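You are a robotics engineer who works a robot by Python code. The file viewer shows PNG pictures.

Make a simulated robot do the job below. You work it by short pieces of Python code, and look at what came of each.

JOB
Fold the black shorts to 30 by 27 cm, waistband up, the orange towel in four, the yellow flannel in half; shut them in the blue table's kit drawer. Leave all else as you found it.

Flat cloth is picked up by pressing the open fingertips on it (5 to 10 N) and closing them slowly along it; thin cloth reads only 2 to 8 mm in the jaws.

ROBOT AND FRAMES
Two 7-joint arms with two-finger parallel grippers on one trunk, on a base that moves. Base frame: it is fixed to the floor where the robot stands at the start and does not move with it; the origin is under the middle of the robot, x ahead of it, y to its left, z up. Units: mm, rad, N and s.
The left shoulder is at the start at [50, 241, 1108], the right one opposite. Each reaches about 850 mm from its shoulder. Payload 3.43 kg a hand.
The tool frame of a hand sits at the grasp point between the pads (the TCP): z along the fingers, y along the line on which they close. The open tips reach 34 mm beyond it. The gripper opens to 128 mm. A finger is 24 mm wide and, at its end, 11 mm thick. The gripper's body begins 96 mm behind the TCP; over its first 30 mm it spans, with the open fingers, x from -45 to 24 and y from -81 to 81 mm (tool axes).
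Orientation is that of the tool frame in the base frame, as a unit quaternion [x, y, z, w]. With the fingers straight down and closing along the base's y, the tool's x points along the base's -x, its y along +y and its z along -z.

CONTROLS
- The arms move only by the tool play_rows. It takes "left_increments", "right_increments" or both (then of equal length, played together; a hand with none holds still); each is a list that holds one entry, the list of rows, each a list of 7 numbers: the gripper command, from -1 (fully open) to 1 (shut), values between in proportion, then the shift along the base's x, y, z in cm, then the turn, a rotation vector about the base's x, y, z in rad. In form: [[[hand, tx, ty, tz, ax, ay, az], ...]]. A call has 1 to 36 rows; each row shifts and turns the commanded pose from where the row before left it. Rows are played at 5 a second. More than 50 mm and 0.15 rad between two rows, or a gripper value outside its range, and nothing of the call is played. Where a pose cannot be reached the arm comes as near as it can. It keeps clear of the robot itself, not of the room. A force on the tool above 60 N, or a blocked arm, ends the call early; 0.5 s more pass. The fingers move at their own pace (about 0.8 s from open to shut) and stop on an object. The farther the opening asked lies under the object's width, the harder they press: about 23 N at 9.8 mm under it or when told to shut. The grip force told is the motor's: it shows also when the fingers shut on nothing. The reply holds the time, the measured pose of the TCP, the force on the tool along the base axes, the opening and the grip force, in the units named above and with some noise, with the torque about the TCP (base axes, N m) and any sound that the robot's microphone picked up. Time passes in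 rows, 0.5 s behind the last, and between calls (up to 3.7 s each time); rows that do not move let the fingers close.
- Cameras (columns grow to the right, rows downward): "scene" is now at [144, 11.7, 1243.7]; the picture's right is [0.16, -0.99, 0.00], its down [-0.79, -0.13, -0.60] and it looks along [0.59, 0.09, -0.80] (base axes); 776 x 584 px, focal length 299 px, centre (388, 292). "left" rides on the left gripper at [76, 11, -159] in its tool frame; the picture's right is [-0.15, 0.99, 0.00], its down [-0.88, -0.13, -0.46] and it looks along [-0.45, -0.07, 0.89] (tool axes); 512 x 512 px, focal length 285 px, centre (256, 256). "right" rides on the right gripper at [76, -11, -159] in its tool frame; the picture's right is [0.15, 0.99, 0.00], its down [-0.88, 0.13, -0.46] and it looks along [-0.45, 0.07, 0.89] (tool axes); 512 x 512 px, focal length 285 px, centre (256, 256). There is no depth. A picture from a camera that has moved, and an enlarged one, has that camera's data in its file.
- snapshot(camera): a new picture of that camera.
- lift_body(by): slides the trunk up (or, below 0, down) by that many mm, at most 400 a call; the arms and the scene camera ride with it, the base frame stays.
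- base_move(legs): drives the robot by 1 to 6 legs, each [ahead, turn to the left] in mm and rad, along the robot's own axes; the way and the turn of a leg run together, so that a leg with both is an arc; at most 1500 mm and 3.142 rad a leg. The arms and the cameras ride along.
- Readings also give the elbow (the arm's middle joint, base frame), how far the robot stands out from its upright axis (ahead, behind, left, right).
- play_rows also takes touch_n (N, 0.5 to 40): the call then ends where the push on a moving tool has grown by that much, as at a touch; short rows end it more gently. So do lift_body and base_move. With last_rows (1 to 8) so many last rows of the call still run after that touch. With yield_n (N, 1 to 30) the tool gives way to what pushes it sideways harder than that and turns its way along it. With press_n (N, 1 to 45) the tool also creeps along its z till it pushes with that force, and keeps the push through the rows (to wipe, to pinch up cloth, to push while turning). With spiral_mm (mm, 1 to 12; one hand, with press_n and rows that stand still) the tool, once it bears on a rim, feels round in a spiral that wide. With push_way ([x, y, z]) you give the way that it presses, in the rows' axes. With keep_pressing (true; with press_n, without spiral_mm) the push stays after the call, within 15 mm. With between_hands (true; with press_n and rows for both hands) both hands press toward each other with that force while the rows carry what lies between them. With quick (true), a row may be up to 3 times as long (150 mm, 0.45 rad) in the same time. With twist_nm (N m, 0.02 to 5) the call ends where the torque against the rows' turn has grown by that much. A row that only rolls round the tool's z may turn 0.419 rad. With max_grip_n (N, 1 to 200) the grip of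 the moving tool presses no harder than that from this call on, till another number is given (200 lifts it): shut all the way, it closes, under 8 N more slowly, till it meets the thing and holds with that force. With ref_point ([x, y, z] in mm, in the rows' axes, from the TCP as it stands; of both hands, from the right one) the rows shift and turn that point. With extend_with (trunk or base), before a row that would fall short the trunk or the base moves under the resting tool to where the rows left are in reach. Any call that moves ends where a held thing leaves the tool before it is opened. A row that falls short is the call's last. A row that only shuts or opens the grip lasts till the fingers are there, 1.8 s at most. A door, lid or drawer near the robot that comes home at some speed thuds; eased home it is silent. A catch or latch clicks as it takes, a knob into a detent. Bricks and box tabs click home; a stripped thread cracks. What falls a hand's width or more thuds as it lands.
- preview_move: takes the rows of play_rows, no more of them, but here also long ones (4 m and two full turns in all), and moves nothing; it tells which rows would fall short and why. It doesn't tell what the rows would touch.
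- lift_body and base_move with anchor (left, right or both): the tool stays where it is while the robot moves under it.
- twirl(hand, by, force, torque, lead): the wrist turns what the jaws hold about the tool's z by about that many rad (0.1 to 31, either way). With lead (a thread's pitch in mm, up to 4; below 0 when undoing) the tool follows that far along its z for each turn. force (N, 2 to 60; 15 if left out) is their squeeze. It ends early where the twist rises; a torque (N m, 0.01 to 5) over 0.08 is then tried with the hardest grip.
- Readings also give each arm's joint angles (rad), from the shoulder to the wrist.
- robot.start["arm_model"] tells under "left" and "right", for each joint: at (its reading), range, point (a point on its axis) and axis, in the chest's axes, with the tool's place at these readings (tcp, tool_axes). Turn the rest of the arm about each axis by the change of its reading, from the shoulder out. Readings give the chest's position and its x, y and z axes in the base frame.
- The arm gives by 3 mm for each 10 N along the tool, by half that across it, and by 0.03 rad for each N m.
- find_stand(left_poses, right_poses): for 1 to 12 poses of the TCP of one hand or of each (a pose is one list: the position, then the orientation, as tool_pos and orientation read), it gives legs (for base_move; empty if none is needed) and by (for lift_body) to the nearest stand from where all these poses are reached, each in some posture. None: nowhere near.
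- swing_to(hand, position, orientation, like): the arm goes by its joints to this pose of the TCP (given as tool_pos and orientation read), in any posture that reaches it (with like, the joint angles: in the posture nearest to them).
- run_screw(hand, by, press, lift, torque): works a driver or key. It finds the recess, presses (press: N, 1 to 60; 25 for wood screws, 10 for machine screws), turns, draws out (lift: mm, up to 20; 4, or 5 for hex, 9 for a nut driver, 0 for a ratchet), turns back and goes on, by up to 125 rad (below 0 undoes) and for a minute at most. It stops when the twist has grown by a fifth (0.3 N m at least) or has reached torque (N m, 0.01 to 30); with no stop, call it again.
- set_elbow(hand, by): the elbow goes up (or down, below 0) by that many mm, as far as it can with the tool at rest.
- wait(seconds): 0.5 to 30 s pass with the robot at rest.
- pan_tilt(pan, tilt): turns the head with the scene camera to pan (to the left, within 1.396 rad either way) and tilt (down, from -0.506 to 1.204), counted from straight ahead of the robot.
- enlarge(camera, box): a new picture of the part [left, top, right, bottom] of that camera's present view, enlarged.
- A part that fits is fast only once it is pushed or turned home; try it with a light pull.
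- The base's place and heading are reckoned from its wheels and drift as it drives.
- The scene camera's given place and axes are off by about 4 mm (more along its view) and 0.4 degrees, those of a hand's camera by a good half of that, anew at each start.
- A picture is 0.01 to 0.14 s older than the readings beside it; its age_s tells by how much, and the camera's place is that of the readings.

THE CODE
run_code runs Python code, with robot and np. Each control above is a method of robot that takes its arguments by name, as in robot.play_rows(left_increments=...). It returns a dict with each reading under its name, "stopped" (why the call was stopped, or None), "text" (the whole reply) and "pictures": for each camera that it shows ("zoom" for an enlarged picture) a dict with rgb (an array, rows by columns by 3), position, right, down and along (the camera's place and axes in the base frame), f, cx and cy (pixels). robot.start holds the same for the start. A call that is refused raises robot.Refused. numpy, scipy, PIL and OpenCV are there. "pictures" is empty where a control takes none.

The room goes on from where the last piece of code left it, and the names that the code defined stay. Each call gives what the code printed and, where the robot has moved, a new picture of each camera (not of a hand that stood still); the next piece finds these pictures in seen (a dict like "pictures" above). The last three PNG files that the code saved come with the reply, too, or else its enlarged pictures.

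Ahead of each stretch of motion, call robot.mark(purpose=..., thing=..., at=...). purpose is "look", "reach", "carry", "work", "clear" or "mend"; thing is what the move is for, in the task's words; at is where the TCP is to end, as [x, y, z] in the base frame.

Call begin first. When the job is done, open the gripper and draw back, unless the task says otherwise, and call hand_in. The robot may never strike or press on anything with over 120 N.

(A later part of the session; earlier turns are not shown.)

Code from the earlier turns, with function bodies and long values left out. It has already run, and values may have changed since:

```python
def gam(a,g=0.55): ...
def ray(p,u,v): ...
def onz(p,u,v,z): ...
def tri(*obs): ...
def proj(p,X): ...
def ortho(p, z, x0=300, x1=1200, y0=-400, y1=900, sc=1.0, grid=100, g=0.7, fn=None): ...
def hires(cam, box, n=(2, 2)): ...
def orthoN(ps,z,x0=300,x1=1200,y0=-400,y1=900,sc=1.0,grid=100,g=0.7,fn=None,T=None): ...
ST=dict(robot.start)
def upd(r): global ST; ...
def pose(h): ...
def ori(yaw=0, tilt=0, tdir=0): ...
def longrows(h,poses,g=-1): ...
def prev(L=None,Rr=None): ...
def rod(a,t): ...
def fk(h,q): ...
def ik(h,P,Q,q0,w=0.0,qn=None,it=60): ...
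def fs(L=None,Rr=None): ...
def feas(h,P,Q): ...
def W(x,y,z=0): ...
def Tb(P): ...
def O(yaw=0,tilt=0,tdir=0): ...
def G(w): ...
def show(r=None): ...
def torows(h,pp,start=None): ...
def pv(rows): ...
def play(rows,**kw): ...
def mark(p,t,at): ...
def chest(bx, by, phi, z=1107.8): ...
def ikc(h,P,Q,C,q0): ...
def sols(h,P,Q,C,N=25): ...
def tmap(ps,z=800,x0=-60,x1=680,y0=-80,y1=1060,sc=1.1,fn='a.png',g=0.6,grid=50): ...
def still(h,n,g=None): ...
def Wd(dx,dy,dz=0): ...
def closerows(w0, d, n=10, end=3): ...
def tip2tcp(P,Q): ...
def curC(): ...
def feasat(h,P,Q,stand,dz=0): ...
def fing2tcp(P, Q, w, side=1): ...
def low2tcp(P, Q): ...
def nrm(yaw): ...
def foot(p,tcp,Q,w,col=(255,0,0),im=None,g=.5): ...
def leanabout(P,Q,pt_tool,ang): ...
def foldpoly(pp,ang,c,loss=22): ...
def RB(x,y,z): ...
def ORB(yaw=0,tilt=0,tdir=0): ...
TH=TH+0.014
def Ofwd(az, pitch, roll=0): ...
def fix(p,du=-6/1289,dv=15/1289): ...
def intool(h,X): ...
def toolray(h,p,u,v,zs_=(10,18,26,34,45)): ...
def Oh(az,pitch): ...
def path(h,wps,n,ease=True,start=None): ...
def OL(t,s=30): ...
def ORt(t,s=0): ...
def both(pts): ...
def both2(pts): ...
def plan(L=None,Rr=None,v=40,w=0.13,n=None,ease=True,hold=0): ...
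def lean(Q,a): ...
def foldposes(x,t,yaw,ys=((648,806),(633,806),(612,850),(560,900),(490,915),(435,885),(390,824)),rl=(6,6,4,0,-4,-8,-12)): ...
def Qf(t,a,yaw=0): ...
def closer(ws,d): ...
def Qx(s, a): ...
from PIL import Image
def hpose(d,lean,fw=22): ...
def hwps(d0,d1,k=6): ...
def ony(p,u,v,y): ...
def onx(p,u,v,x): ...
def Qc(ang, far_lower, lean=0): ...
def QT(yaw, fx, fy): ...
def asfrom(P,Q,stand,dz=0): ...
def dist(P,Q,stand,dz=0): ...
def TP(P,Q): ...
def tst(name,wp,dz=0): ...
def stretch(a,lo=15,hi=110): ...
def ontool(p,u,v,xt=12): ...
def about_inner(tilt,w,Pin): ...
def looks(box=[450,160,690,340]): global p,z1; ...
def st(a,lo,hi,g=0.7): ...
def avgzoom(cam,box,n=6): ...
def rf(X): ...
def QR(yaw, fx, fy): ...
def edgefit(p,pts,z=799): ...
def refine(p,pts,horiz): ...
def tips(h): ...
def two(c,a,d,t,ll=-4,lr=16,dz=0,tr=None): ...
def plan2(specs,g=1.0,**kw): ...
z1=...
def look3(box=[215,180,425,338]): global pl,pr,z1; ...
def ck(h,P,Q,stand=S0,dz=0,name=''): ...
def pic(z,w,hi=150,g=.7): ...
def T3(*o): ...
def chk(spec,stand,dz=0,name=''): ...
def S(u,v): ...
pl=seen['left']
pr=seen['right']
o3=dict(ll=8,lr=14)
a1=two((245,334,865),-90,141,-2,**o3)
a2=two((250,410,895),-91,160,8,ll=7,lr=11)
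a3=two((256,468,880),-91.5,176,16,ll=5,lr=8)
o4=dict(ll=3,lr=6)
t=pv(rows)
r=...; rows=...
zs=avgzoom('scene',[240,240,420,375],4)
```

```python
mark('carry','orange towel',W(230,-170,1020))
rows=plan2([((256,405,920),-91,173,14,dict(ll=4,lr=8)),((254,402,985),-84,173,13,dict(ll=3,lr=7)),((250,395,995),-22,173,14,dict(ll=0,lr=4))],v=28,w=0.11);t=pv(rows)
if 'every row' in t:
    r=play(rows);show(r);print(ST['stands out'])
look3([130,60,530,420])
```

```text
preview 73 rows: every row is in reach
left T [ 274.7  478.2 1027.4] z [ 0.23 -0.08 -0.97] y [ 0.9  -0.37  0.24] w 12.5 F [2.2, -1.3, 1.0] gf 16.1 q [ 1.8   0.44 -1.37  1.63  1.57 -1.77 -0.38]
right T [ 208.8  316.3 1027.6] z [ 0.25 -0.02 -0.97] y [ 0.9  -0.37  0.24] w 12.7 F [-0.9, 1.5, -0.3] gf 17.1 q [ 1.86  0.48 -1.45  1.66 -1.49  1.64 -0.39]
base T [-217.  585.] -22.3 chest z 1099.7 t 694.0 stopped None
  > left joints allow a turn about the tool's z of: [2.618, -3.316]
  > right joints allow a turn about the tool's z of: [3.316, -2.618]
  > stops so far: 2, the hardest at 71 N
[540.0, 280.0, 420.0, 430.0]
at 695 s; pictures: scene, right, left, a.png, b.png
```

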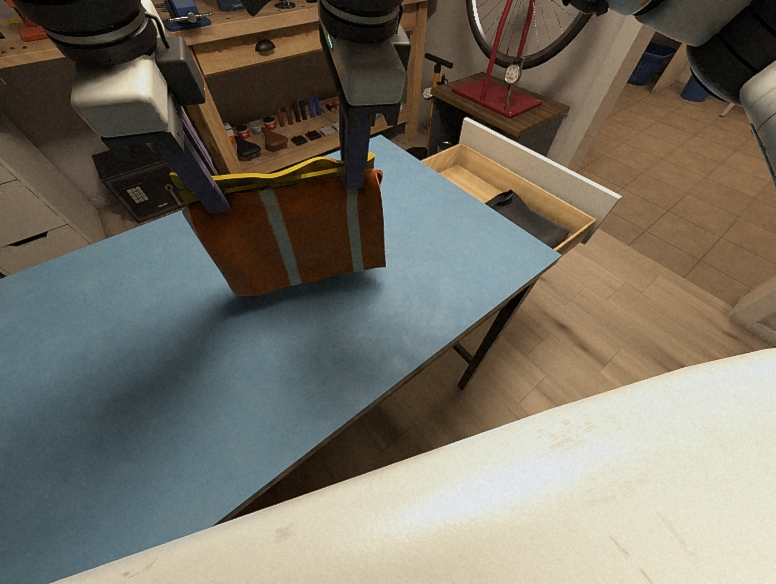

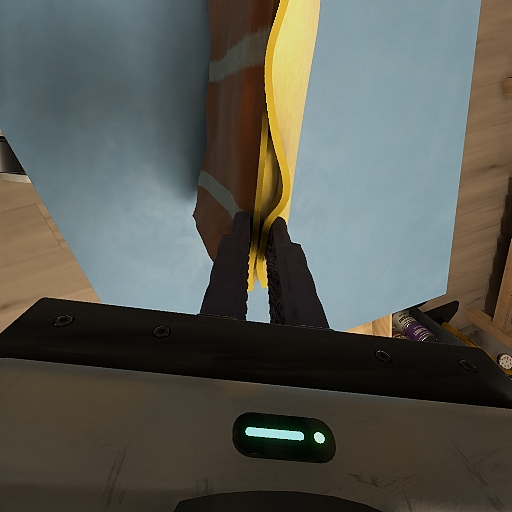

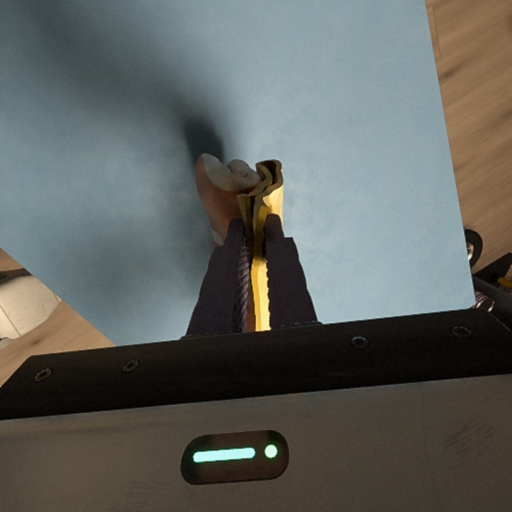

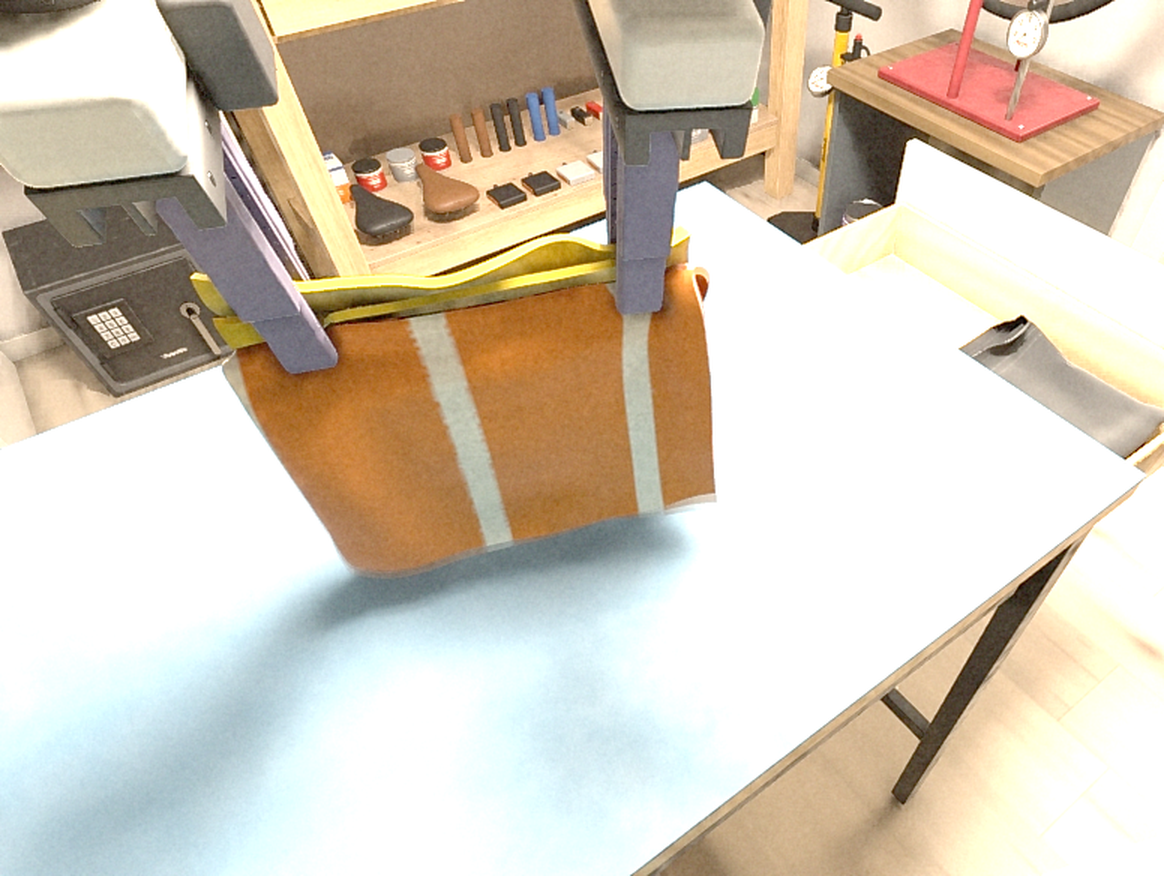

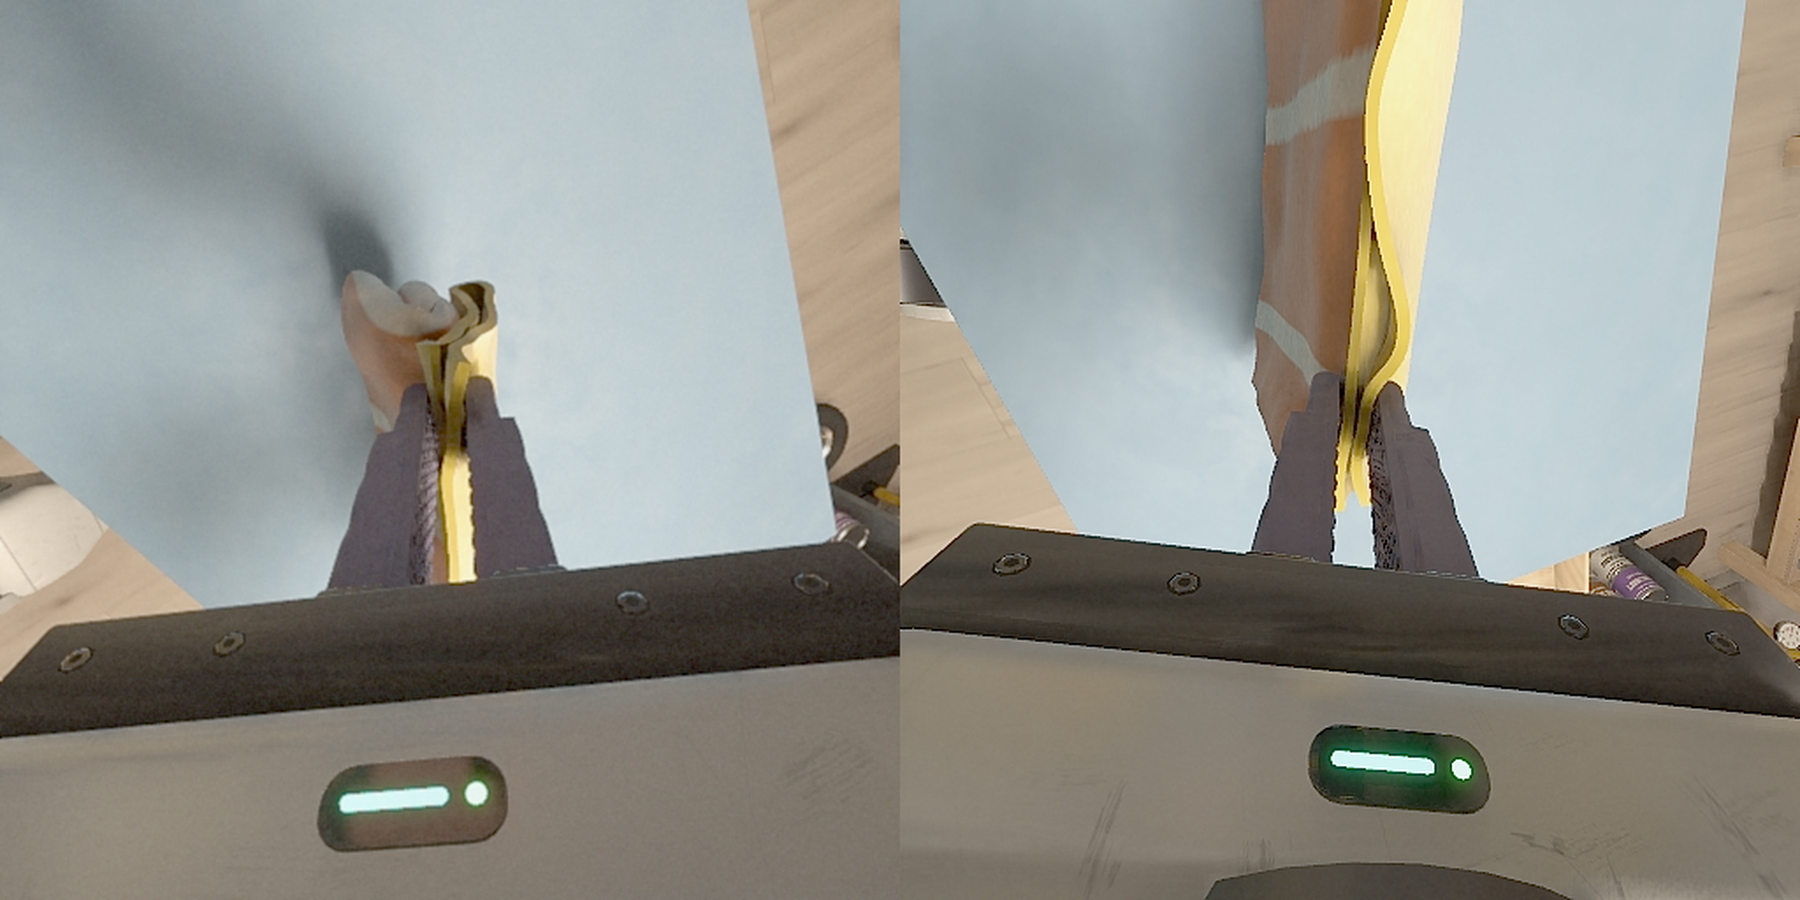

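```python
r=upd(robot.wait(seconds=1.0));show()
za=avgzoom('scene',[160,140,260,240],3);zb=avgzoom('scene',[310,130,410,230],3)
Image.fromarray(np.hstack([st(za['rgb'],0,130,.6),st(zb['rgb'],0,130,.6)])).save('a.png')
```

```text
left T [ 274.7  478.1 1027.3] z [ 0.23 -0.08 -0.97] y [ 0.9  -0.37  0.24] w 12.5 F [2.0, -1.7, 1.4] gf 16.2 q [ 1.8   0.44 -1.37  1.63  1.57 -1.77 -0.38]
right T [ 208.4  315.8 1027.4] z [ 0.25 -0.02 -0.97] y [ 0.9  -0.37  0.24] w 12.7 F [-0.7, 2.2, -0.3] gf 17.3 q [ 1.86  0.49 -1.45  1.66 -1.49  1.64 -0.39]
base T [-217.  585.] -22.3 chest z 1099.7 t 697.7 stopped None
at 698 s; pictures: scene, a.png
```

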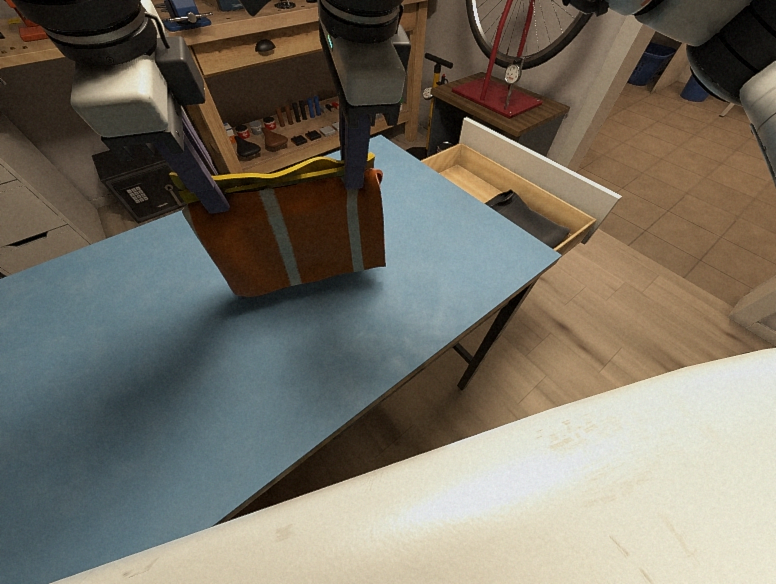

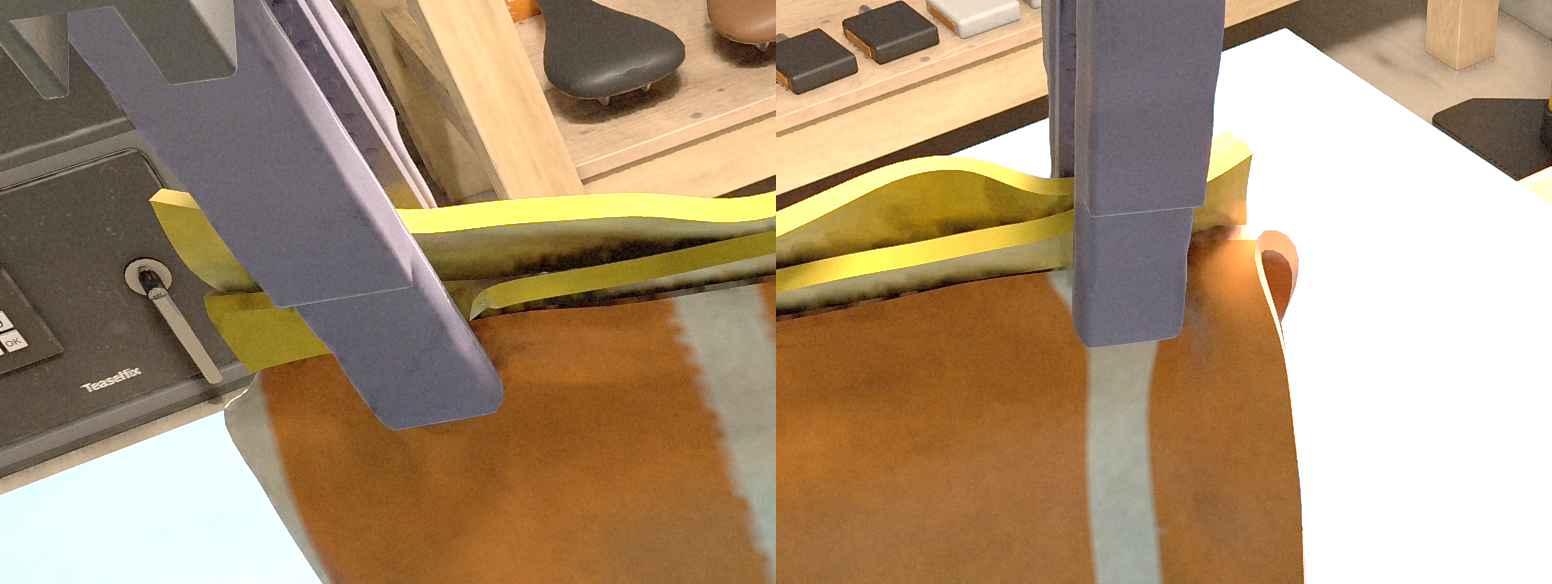

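```python
mark('carry','orange towel',W(245,-170,1027))
phi=np.degrees(ST['robot x, y, heading'][2]-TH)
r=upd(robot.base_move(legs=[[0,float(np.radians(-93.2-phi))],[715,0],[0,float(np.radians(90))]]));show(r)
look3([130,60,530,420])
```

```text
left T [-181.2 -343.2 1027.2] z [-0.01 -0.24 -0.97] y [-0.04 -0.97  0.24] w 11.8 F [-0.1, -0.8, 1.7] gf 14.7 q [ 1.8   0.44 -1.37  1.63  1.57 -1.77 -0.37]
right T [-356.5 -332.5 1027.5] z [ 0.05 -0.25 -0.97] y [-0.06 -0.97  0.24] w 12.5 F [-0.4, -0.8, -1.4] gf 16.9 q [ 1.86  0.48 -1.45  1.66 -1.49  1.65 -0.39]
base T [-243.  160.] -93.6 chest z 1099.7 t 710.0 stopped stopped in leg 2: the robot was blocked (the scanner: something stands in the base's way); the commanded pose is now the measured one
  > stops so far: 3, the hardest at 71 N
  > stopped in leg 2: the robot was blocked (the scanner: something stands in the base's way); the commanded pose is now the measured one
at 711 s; pictures: scene, right, left, a.png, b.png
```

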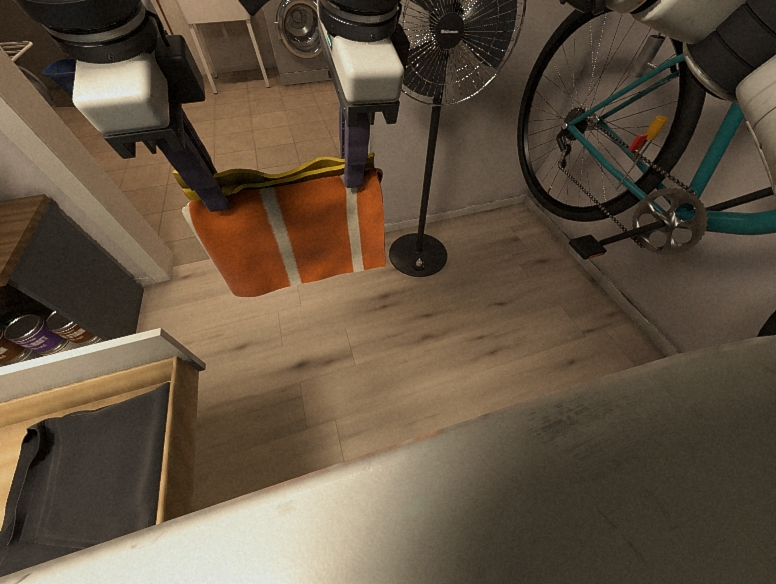

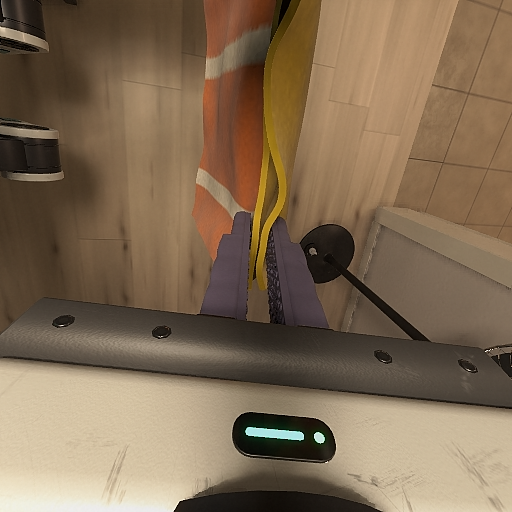

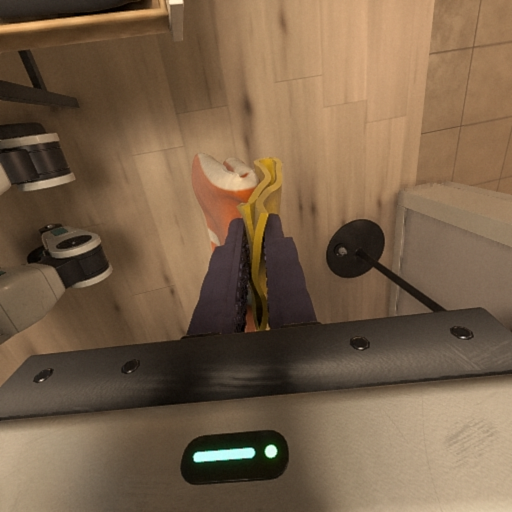

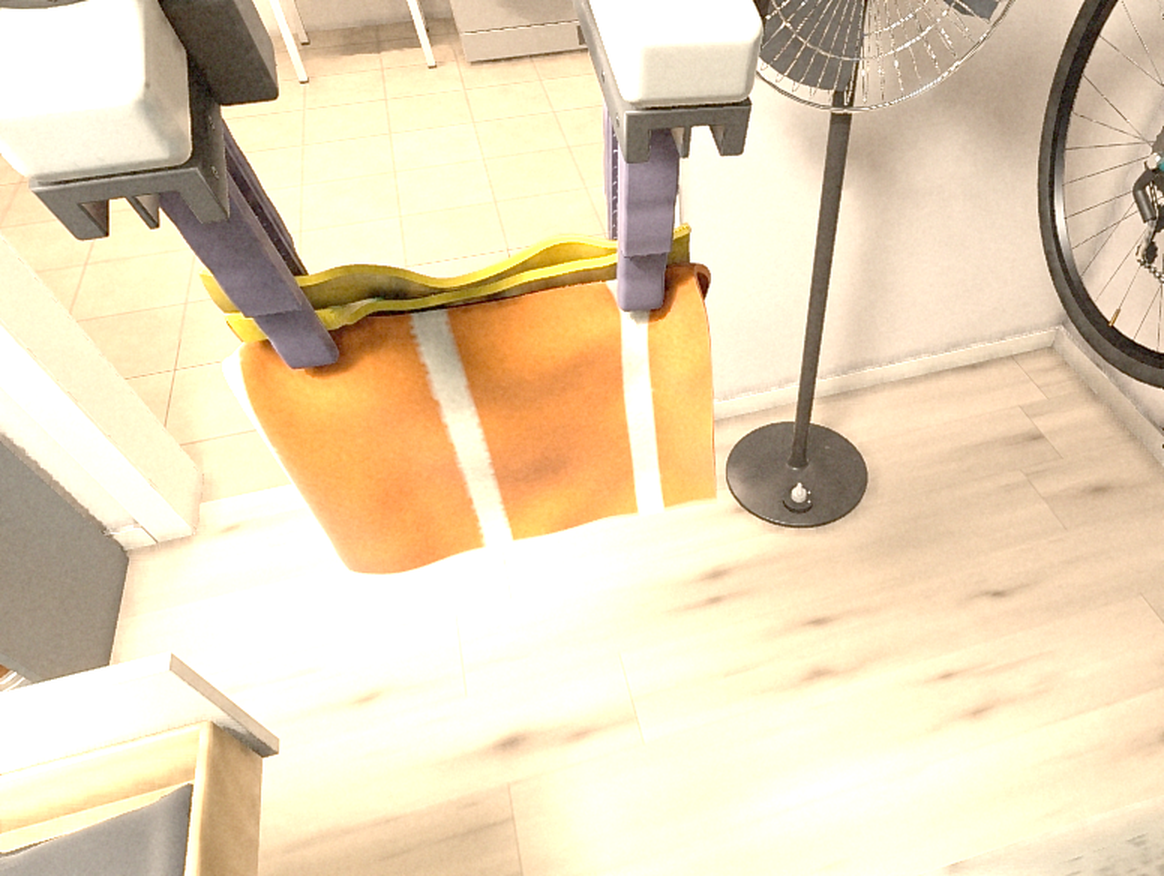

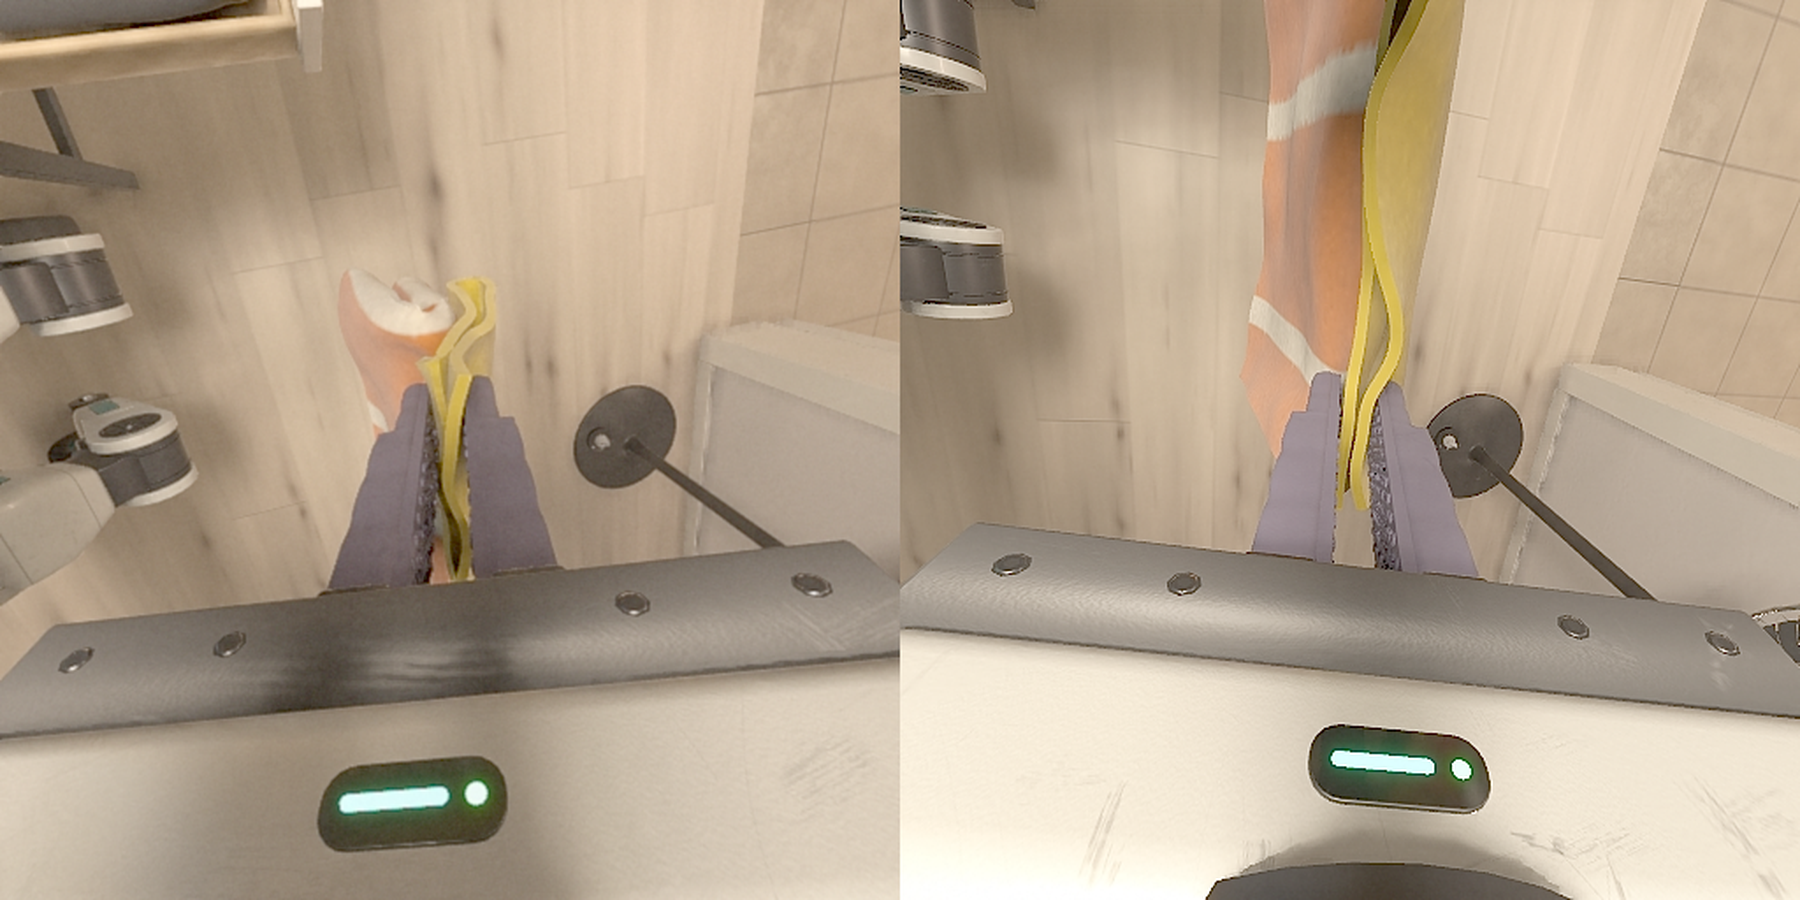

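```python
print('leg foot',Tb(onz(pl,77,106,0)).round(),Tb(onz(pl,74,98,0)).round(),'wheel',Tb(onz(pl,25,124,100)).round(),Tb(onz(pl,55,136,300)).round(),'panel corner',Tb(onz(pl,182,41,767)).round(),Tb(onz(pl,171,40,767)).round())
pf=fix(seen['scene']);print('scene panel corner',Tb(onz(pf,160,329,767)).round(),'fan',Tb(onz(pf,418,255,20)).round(),'bike pedal',[Tb(onz(pf,585,247,z)).round() for z in(700,900)],'wall',Tb(onz(pf,600,275,0)).round(),Tb(onz(pf,670,350,0)).round())
print(ST['stands out'])
```

```text
leg foot [10. -7.  0.] [33. -8.  0.] wheel [-19. 128. 100.] [-73.  -7. 300.] panel corner [ -21. -348.  767.] [ -18. -336.  767.]
scene panel corner [  12. -365.  767.] fan [-835. -990.   20.] bike pedal [array([-921., -303.,  700.]), array([-678., -182.,  900.])] wall [-1699.  -532.     0.] [-1669.   -77.     0.]
[540.0, 280.0, 420.0, 430.0]
at 711 s; pictures: none, as the robot has not moved
```

```python
mark('carry','orange towel',W(240,-150,1027))
r=upd(robot.base_move(legs=[[0,-0.3],[190,0],[85,0.8],[0,0.75],[52,0.3]]));show(r)
look3([130,60,530,420])
```

```text
left T [-341.6 -363.9 1027. ] z [-0.08 -0.23 -0.97] y [-0.33 -0.91  0.24] w 11.5 F [-0.4, -1.6, 1.5] gf 15.3 q [ 1.8   0.44 -1.37  1.63  1.57 -1.77 -0.37]
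right T [-505.6 -302.1 1027.1] z [-0.02 -0.25 -0.97] y [-0.35 -0.91  0.24] w 12.5 F [1.8, -0.6, -1.9] gf 17.2 q [ 1.86  0.48 -1.45  1.66 -1.5   1.65 -0.39]
base T [-251.  133.] -110.6 chest z 1099.7 t 715.1 stopped stopped in leg 2: the robot was blocked (the scanner: something stands in the base's way); the commanded pose is now the measured one
  > stops so far: 4, the hardest at 71 N
  > stopped in leg 2: the robot was blocked (the scanner: something stands in the base's way); the commanded pose is now the measured one
at 716 s; pictures: scene, right, left, a.png, b.png
```

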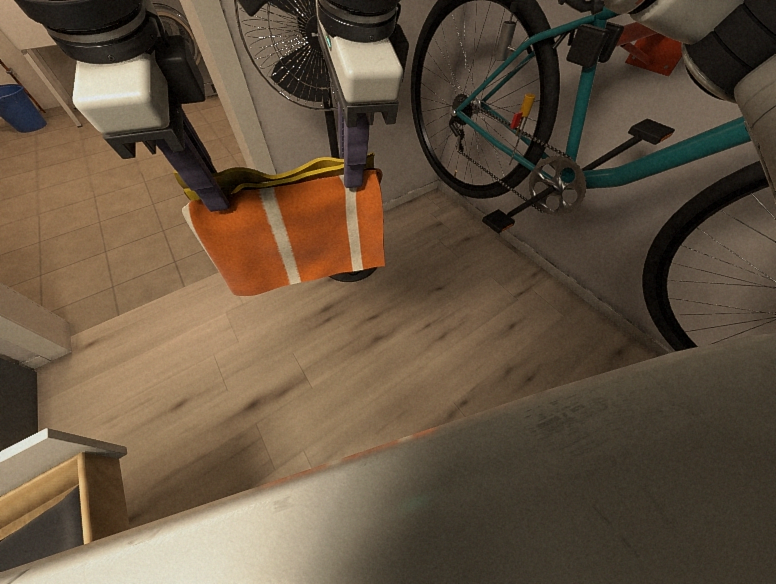

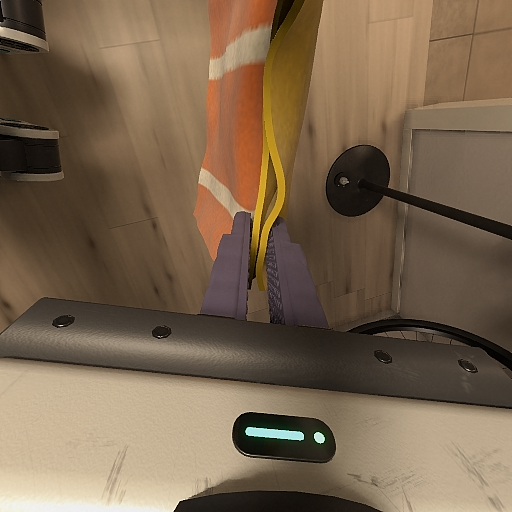

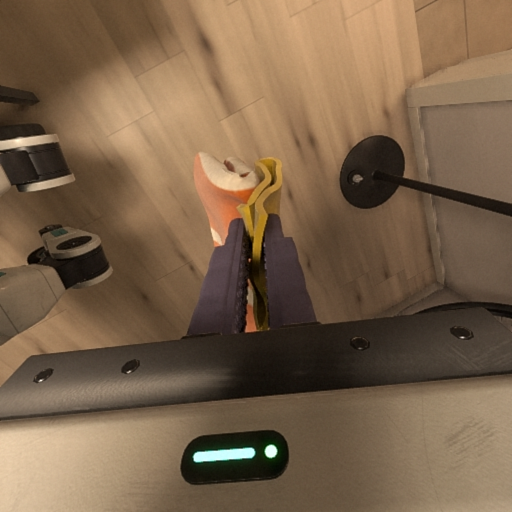

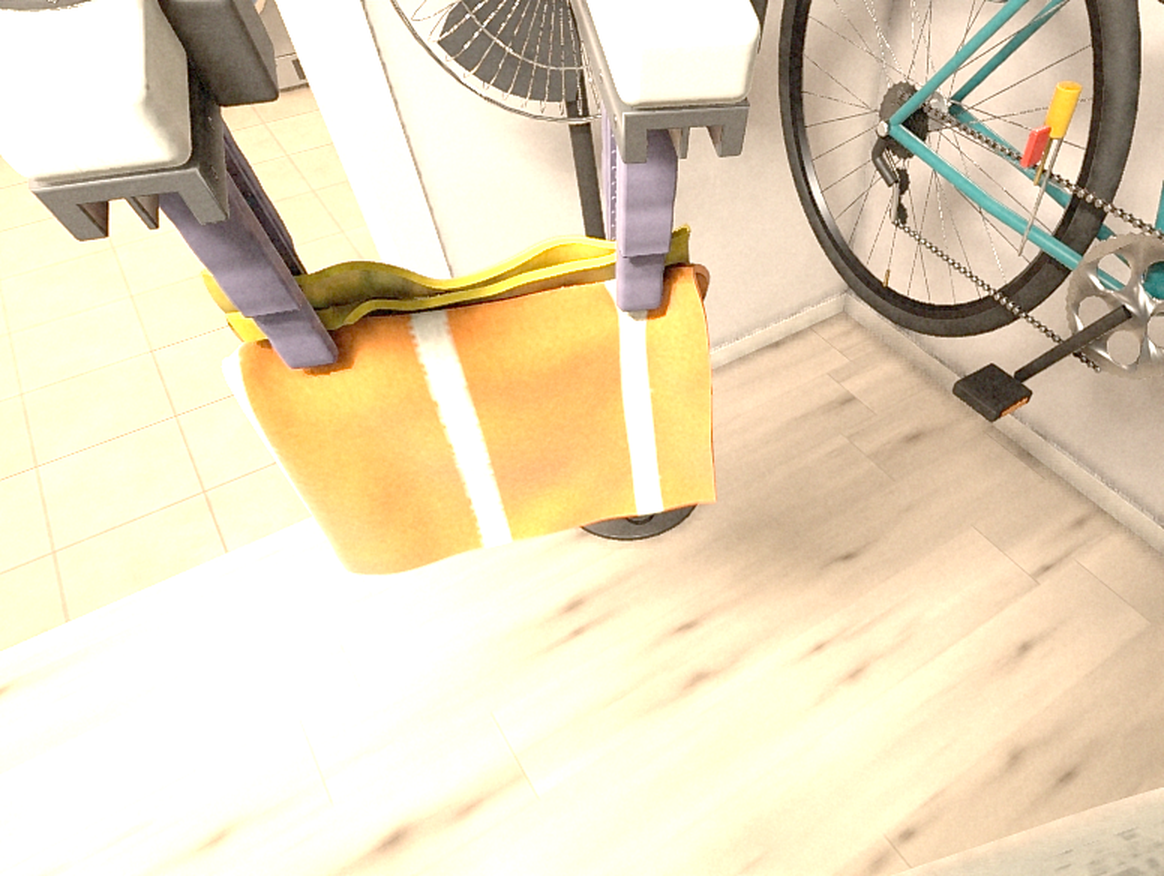

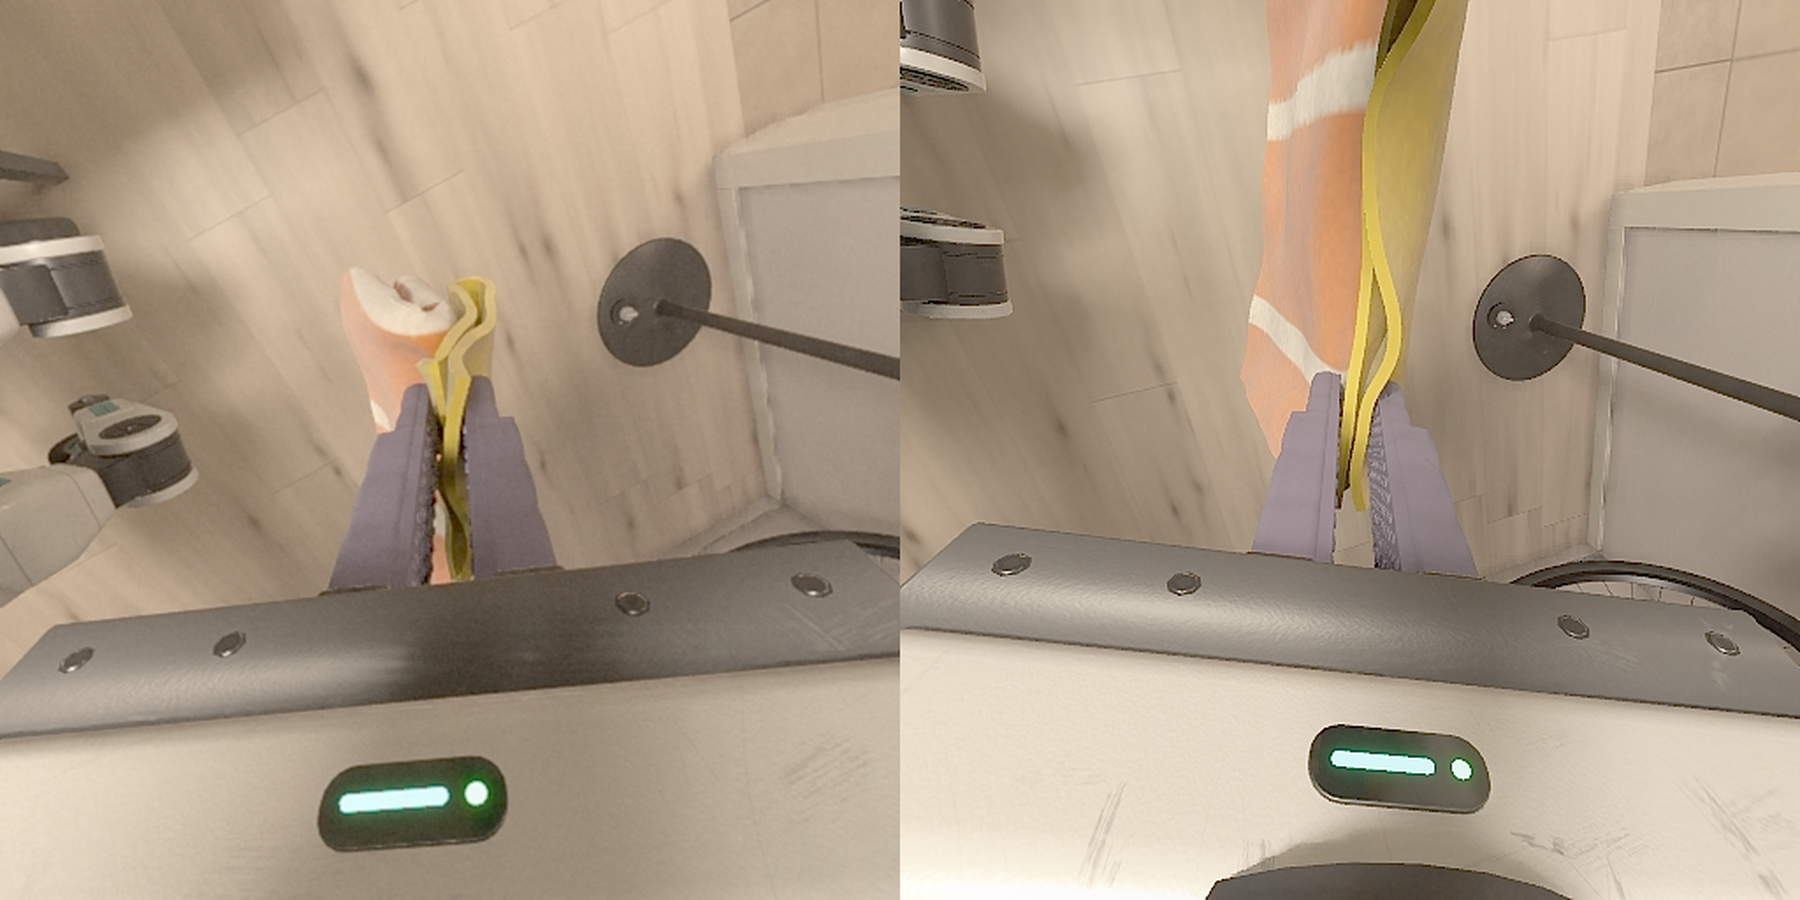

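```python
p2=fix(seen['scene'])
print('pedal',T3((pf,585,247),(p2,497,220)),'chainring',T3((pf,669,220),(p2,556,183)),'hub',T3((pf,571,124),(p2,454,105)))
pl=seen['left'];print('leg',Tb(onz(pl,38,101,0)).round(),Tb(onz(pl,34,92,0)).round())
print('elbows',Tb(np.array(ST['left_elbow'])).round(),Tb(np.array(ST['right_elbow'])).round())
for z in(800,900,1000): print(z,'front wheel',Tb(onz(p2,650,290,z)).round(),'pedal2',Tb(onz(p2,650,130,z)).round())
```

```text
pedal (array([-1384.,  -534.,   320.]), [np.float64(0.5), np.float64(0.5)]) chainring (array([-1363.,  -361.,   612.]), [np.float64(1.8), np.float64(1.8)]) hub (array([-877., -468.,  939.]), [np.float64(7.9), np.float64(7.9)])
leg [  6. -11.   0.] [ 30. -19.   0.]
elbows [ -35. -301. 1169.] [-708.  -39. 1182.]
800 front wheel [-896.   47.  800.] pedal2 [-1510.  -236.   800.]
900 front wheel [-763.   38.  900.] pedal2 [-1235.  -179.   900.]
1000 front wheel [-631.   29. 1000.] pedal2 [-961. -123. 1000.]
at 716 s; pictures: none, as the robot has not moved
```

```python
import inspect
def simlegs(legs):
    b=ST['robot x, y, heading'];p=Tb([b[0],b[1],0])[:2];a=b[2]-TH;dm=1e9
    for s,t in legs:
        for i in range(100):
            a+=t/200;p=p+s/100*np.array([np.cos(a),np.sin(a)]);a+=t/200
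            dm=min(dm,np.linalg.norm(p-[18,-15]))
        print(p.round(),round(np.degrees(a),1),round(dm))
legs=[[0,-0.25],[300,1.02],[28,1.14]]
simlegs(legs)
mark('carry','towel and flannel to the drawer',W(245,-170,1027))
r=upd(robot.base_move(legs=legs));show(r)
```

```text
[-251.  133.] -125.0 307
[-280. -153.] -66.5 307
[-258. -168.] -1.2 307
left T [ 235.7  -71.7 1027.2] z [ 0.24  0.   -0.97] y [0.97 0.01 0.24] w 9.8 F [0.2, -0.9, 1.4] gf 22.6 q [ 1.8   0.44 -1.36  1.63  1.57 -1.77 -0.37]
right T [ 235.9 -246.5 1027.2] z [ 0.24  0.07 -0.97] y [ 0.97 -0.01  0.24] w 12.0 F [-0.7, 0.1, -3.0] gf 15.6 q [ 1.86  0.48 -1.44  1.66 -1.49  1.64 -0.39]
base T [-262. -163.] -0.0 chest z 1099.7 t 724.6 stopped None
  > stops so far: 4, the hardest at 71 N
at 725 s; pictures: scene, right, left
```

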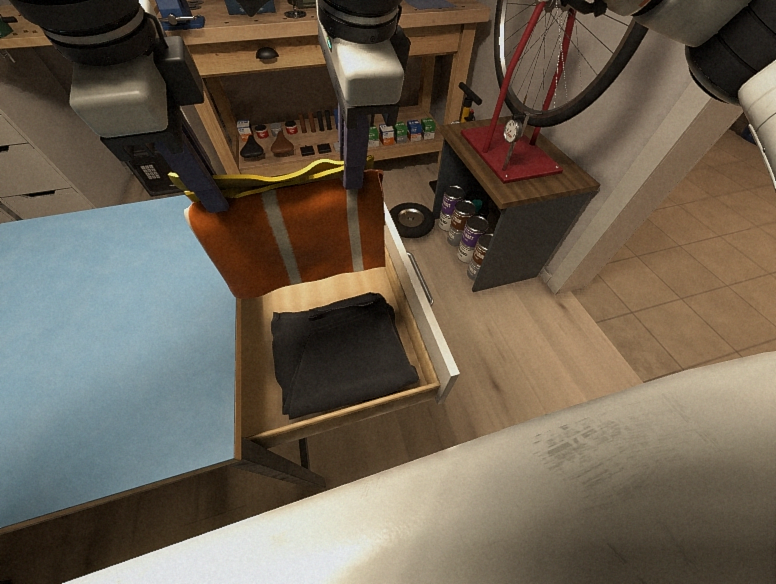

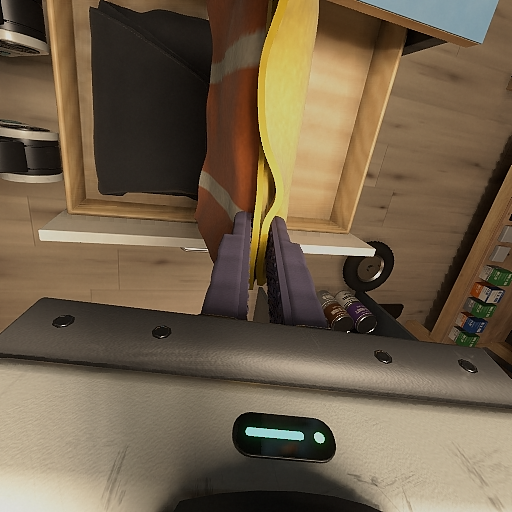

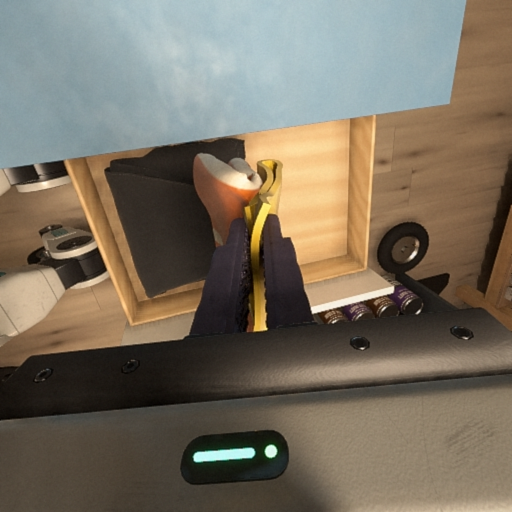

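```python
look3([150,130,470,450])
print(z1['rgb'].shape, z1['position'], Tb(z1['position']))
ps=robot.snapshot(camera='scene')['pictures']['scene']
Image.fromarray(gam(ps['rgb'],.6)).resize((1552,1168),Image.LANCZOS).save('c.png')
```

```text
(584, 776, 3) [ 384.2 -479.6 1233.7] [-120.90969139 -183.1305079  1233.7       ]
at 726 s; pictures: a.png, b.png, c.png
```

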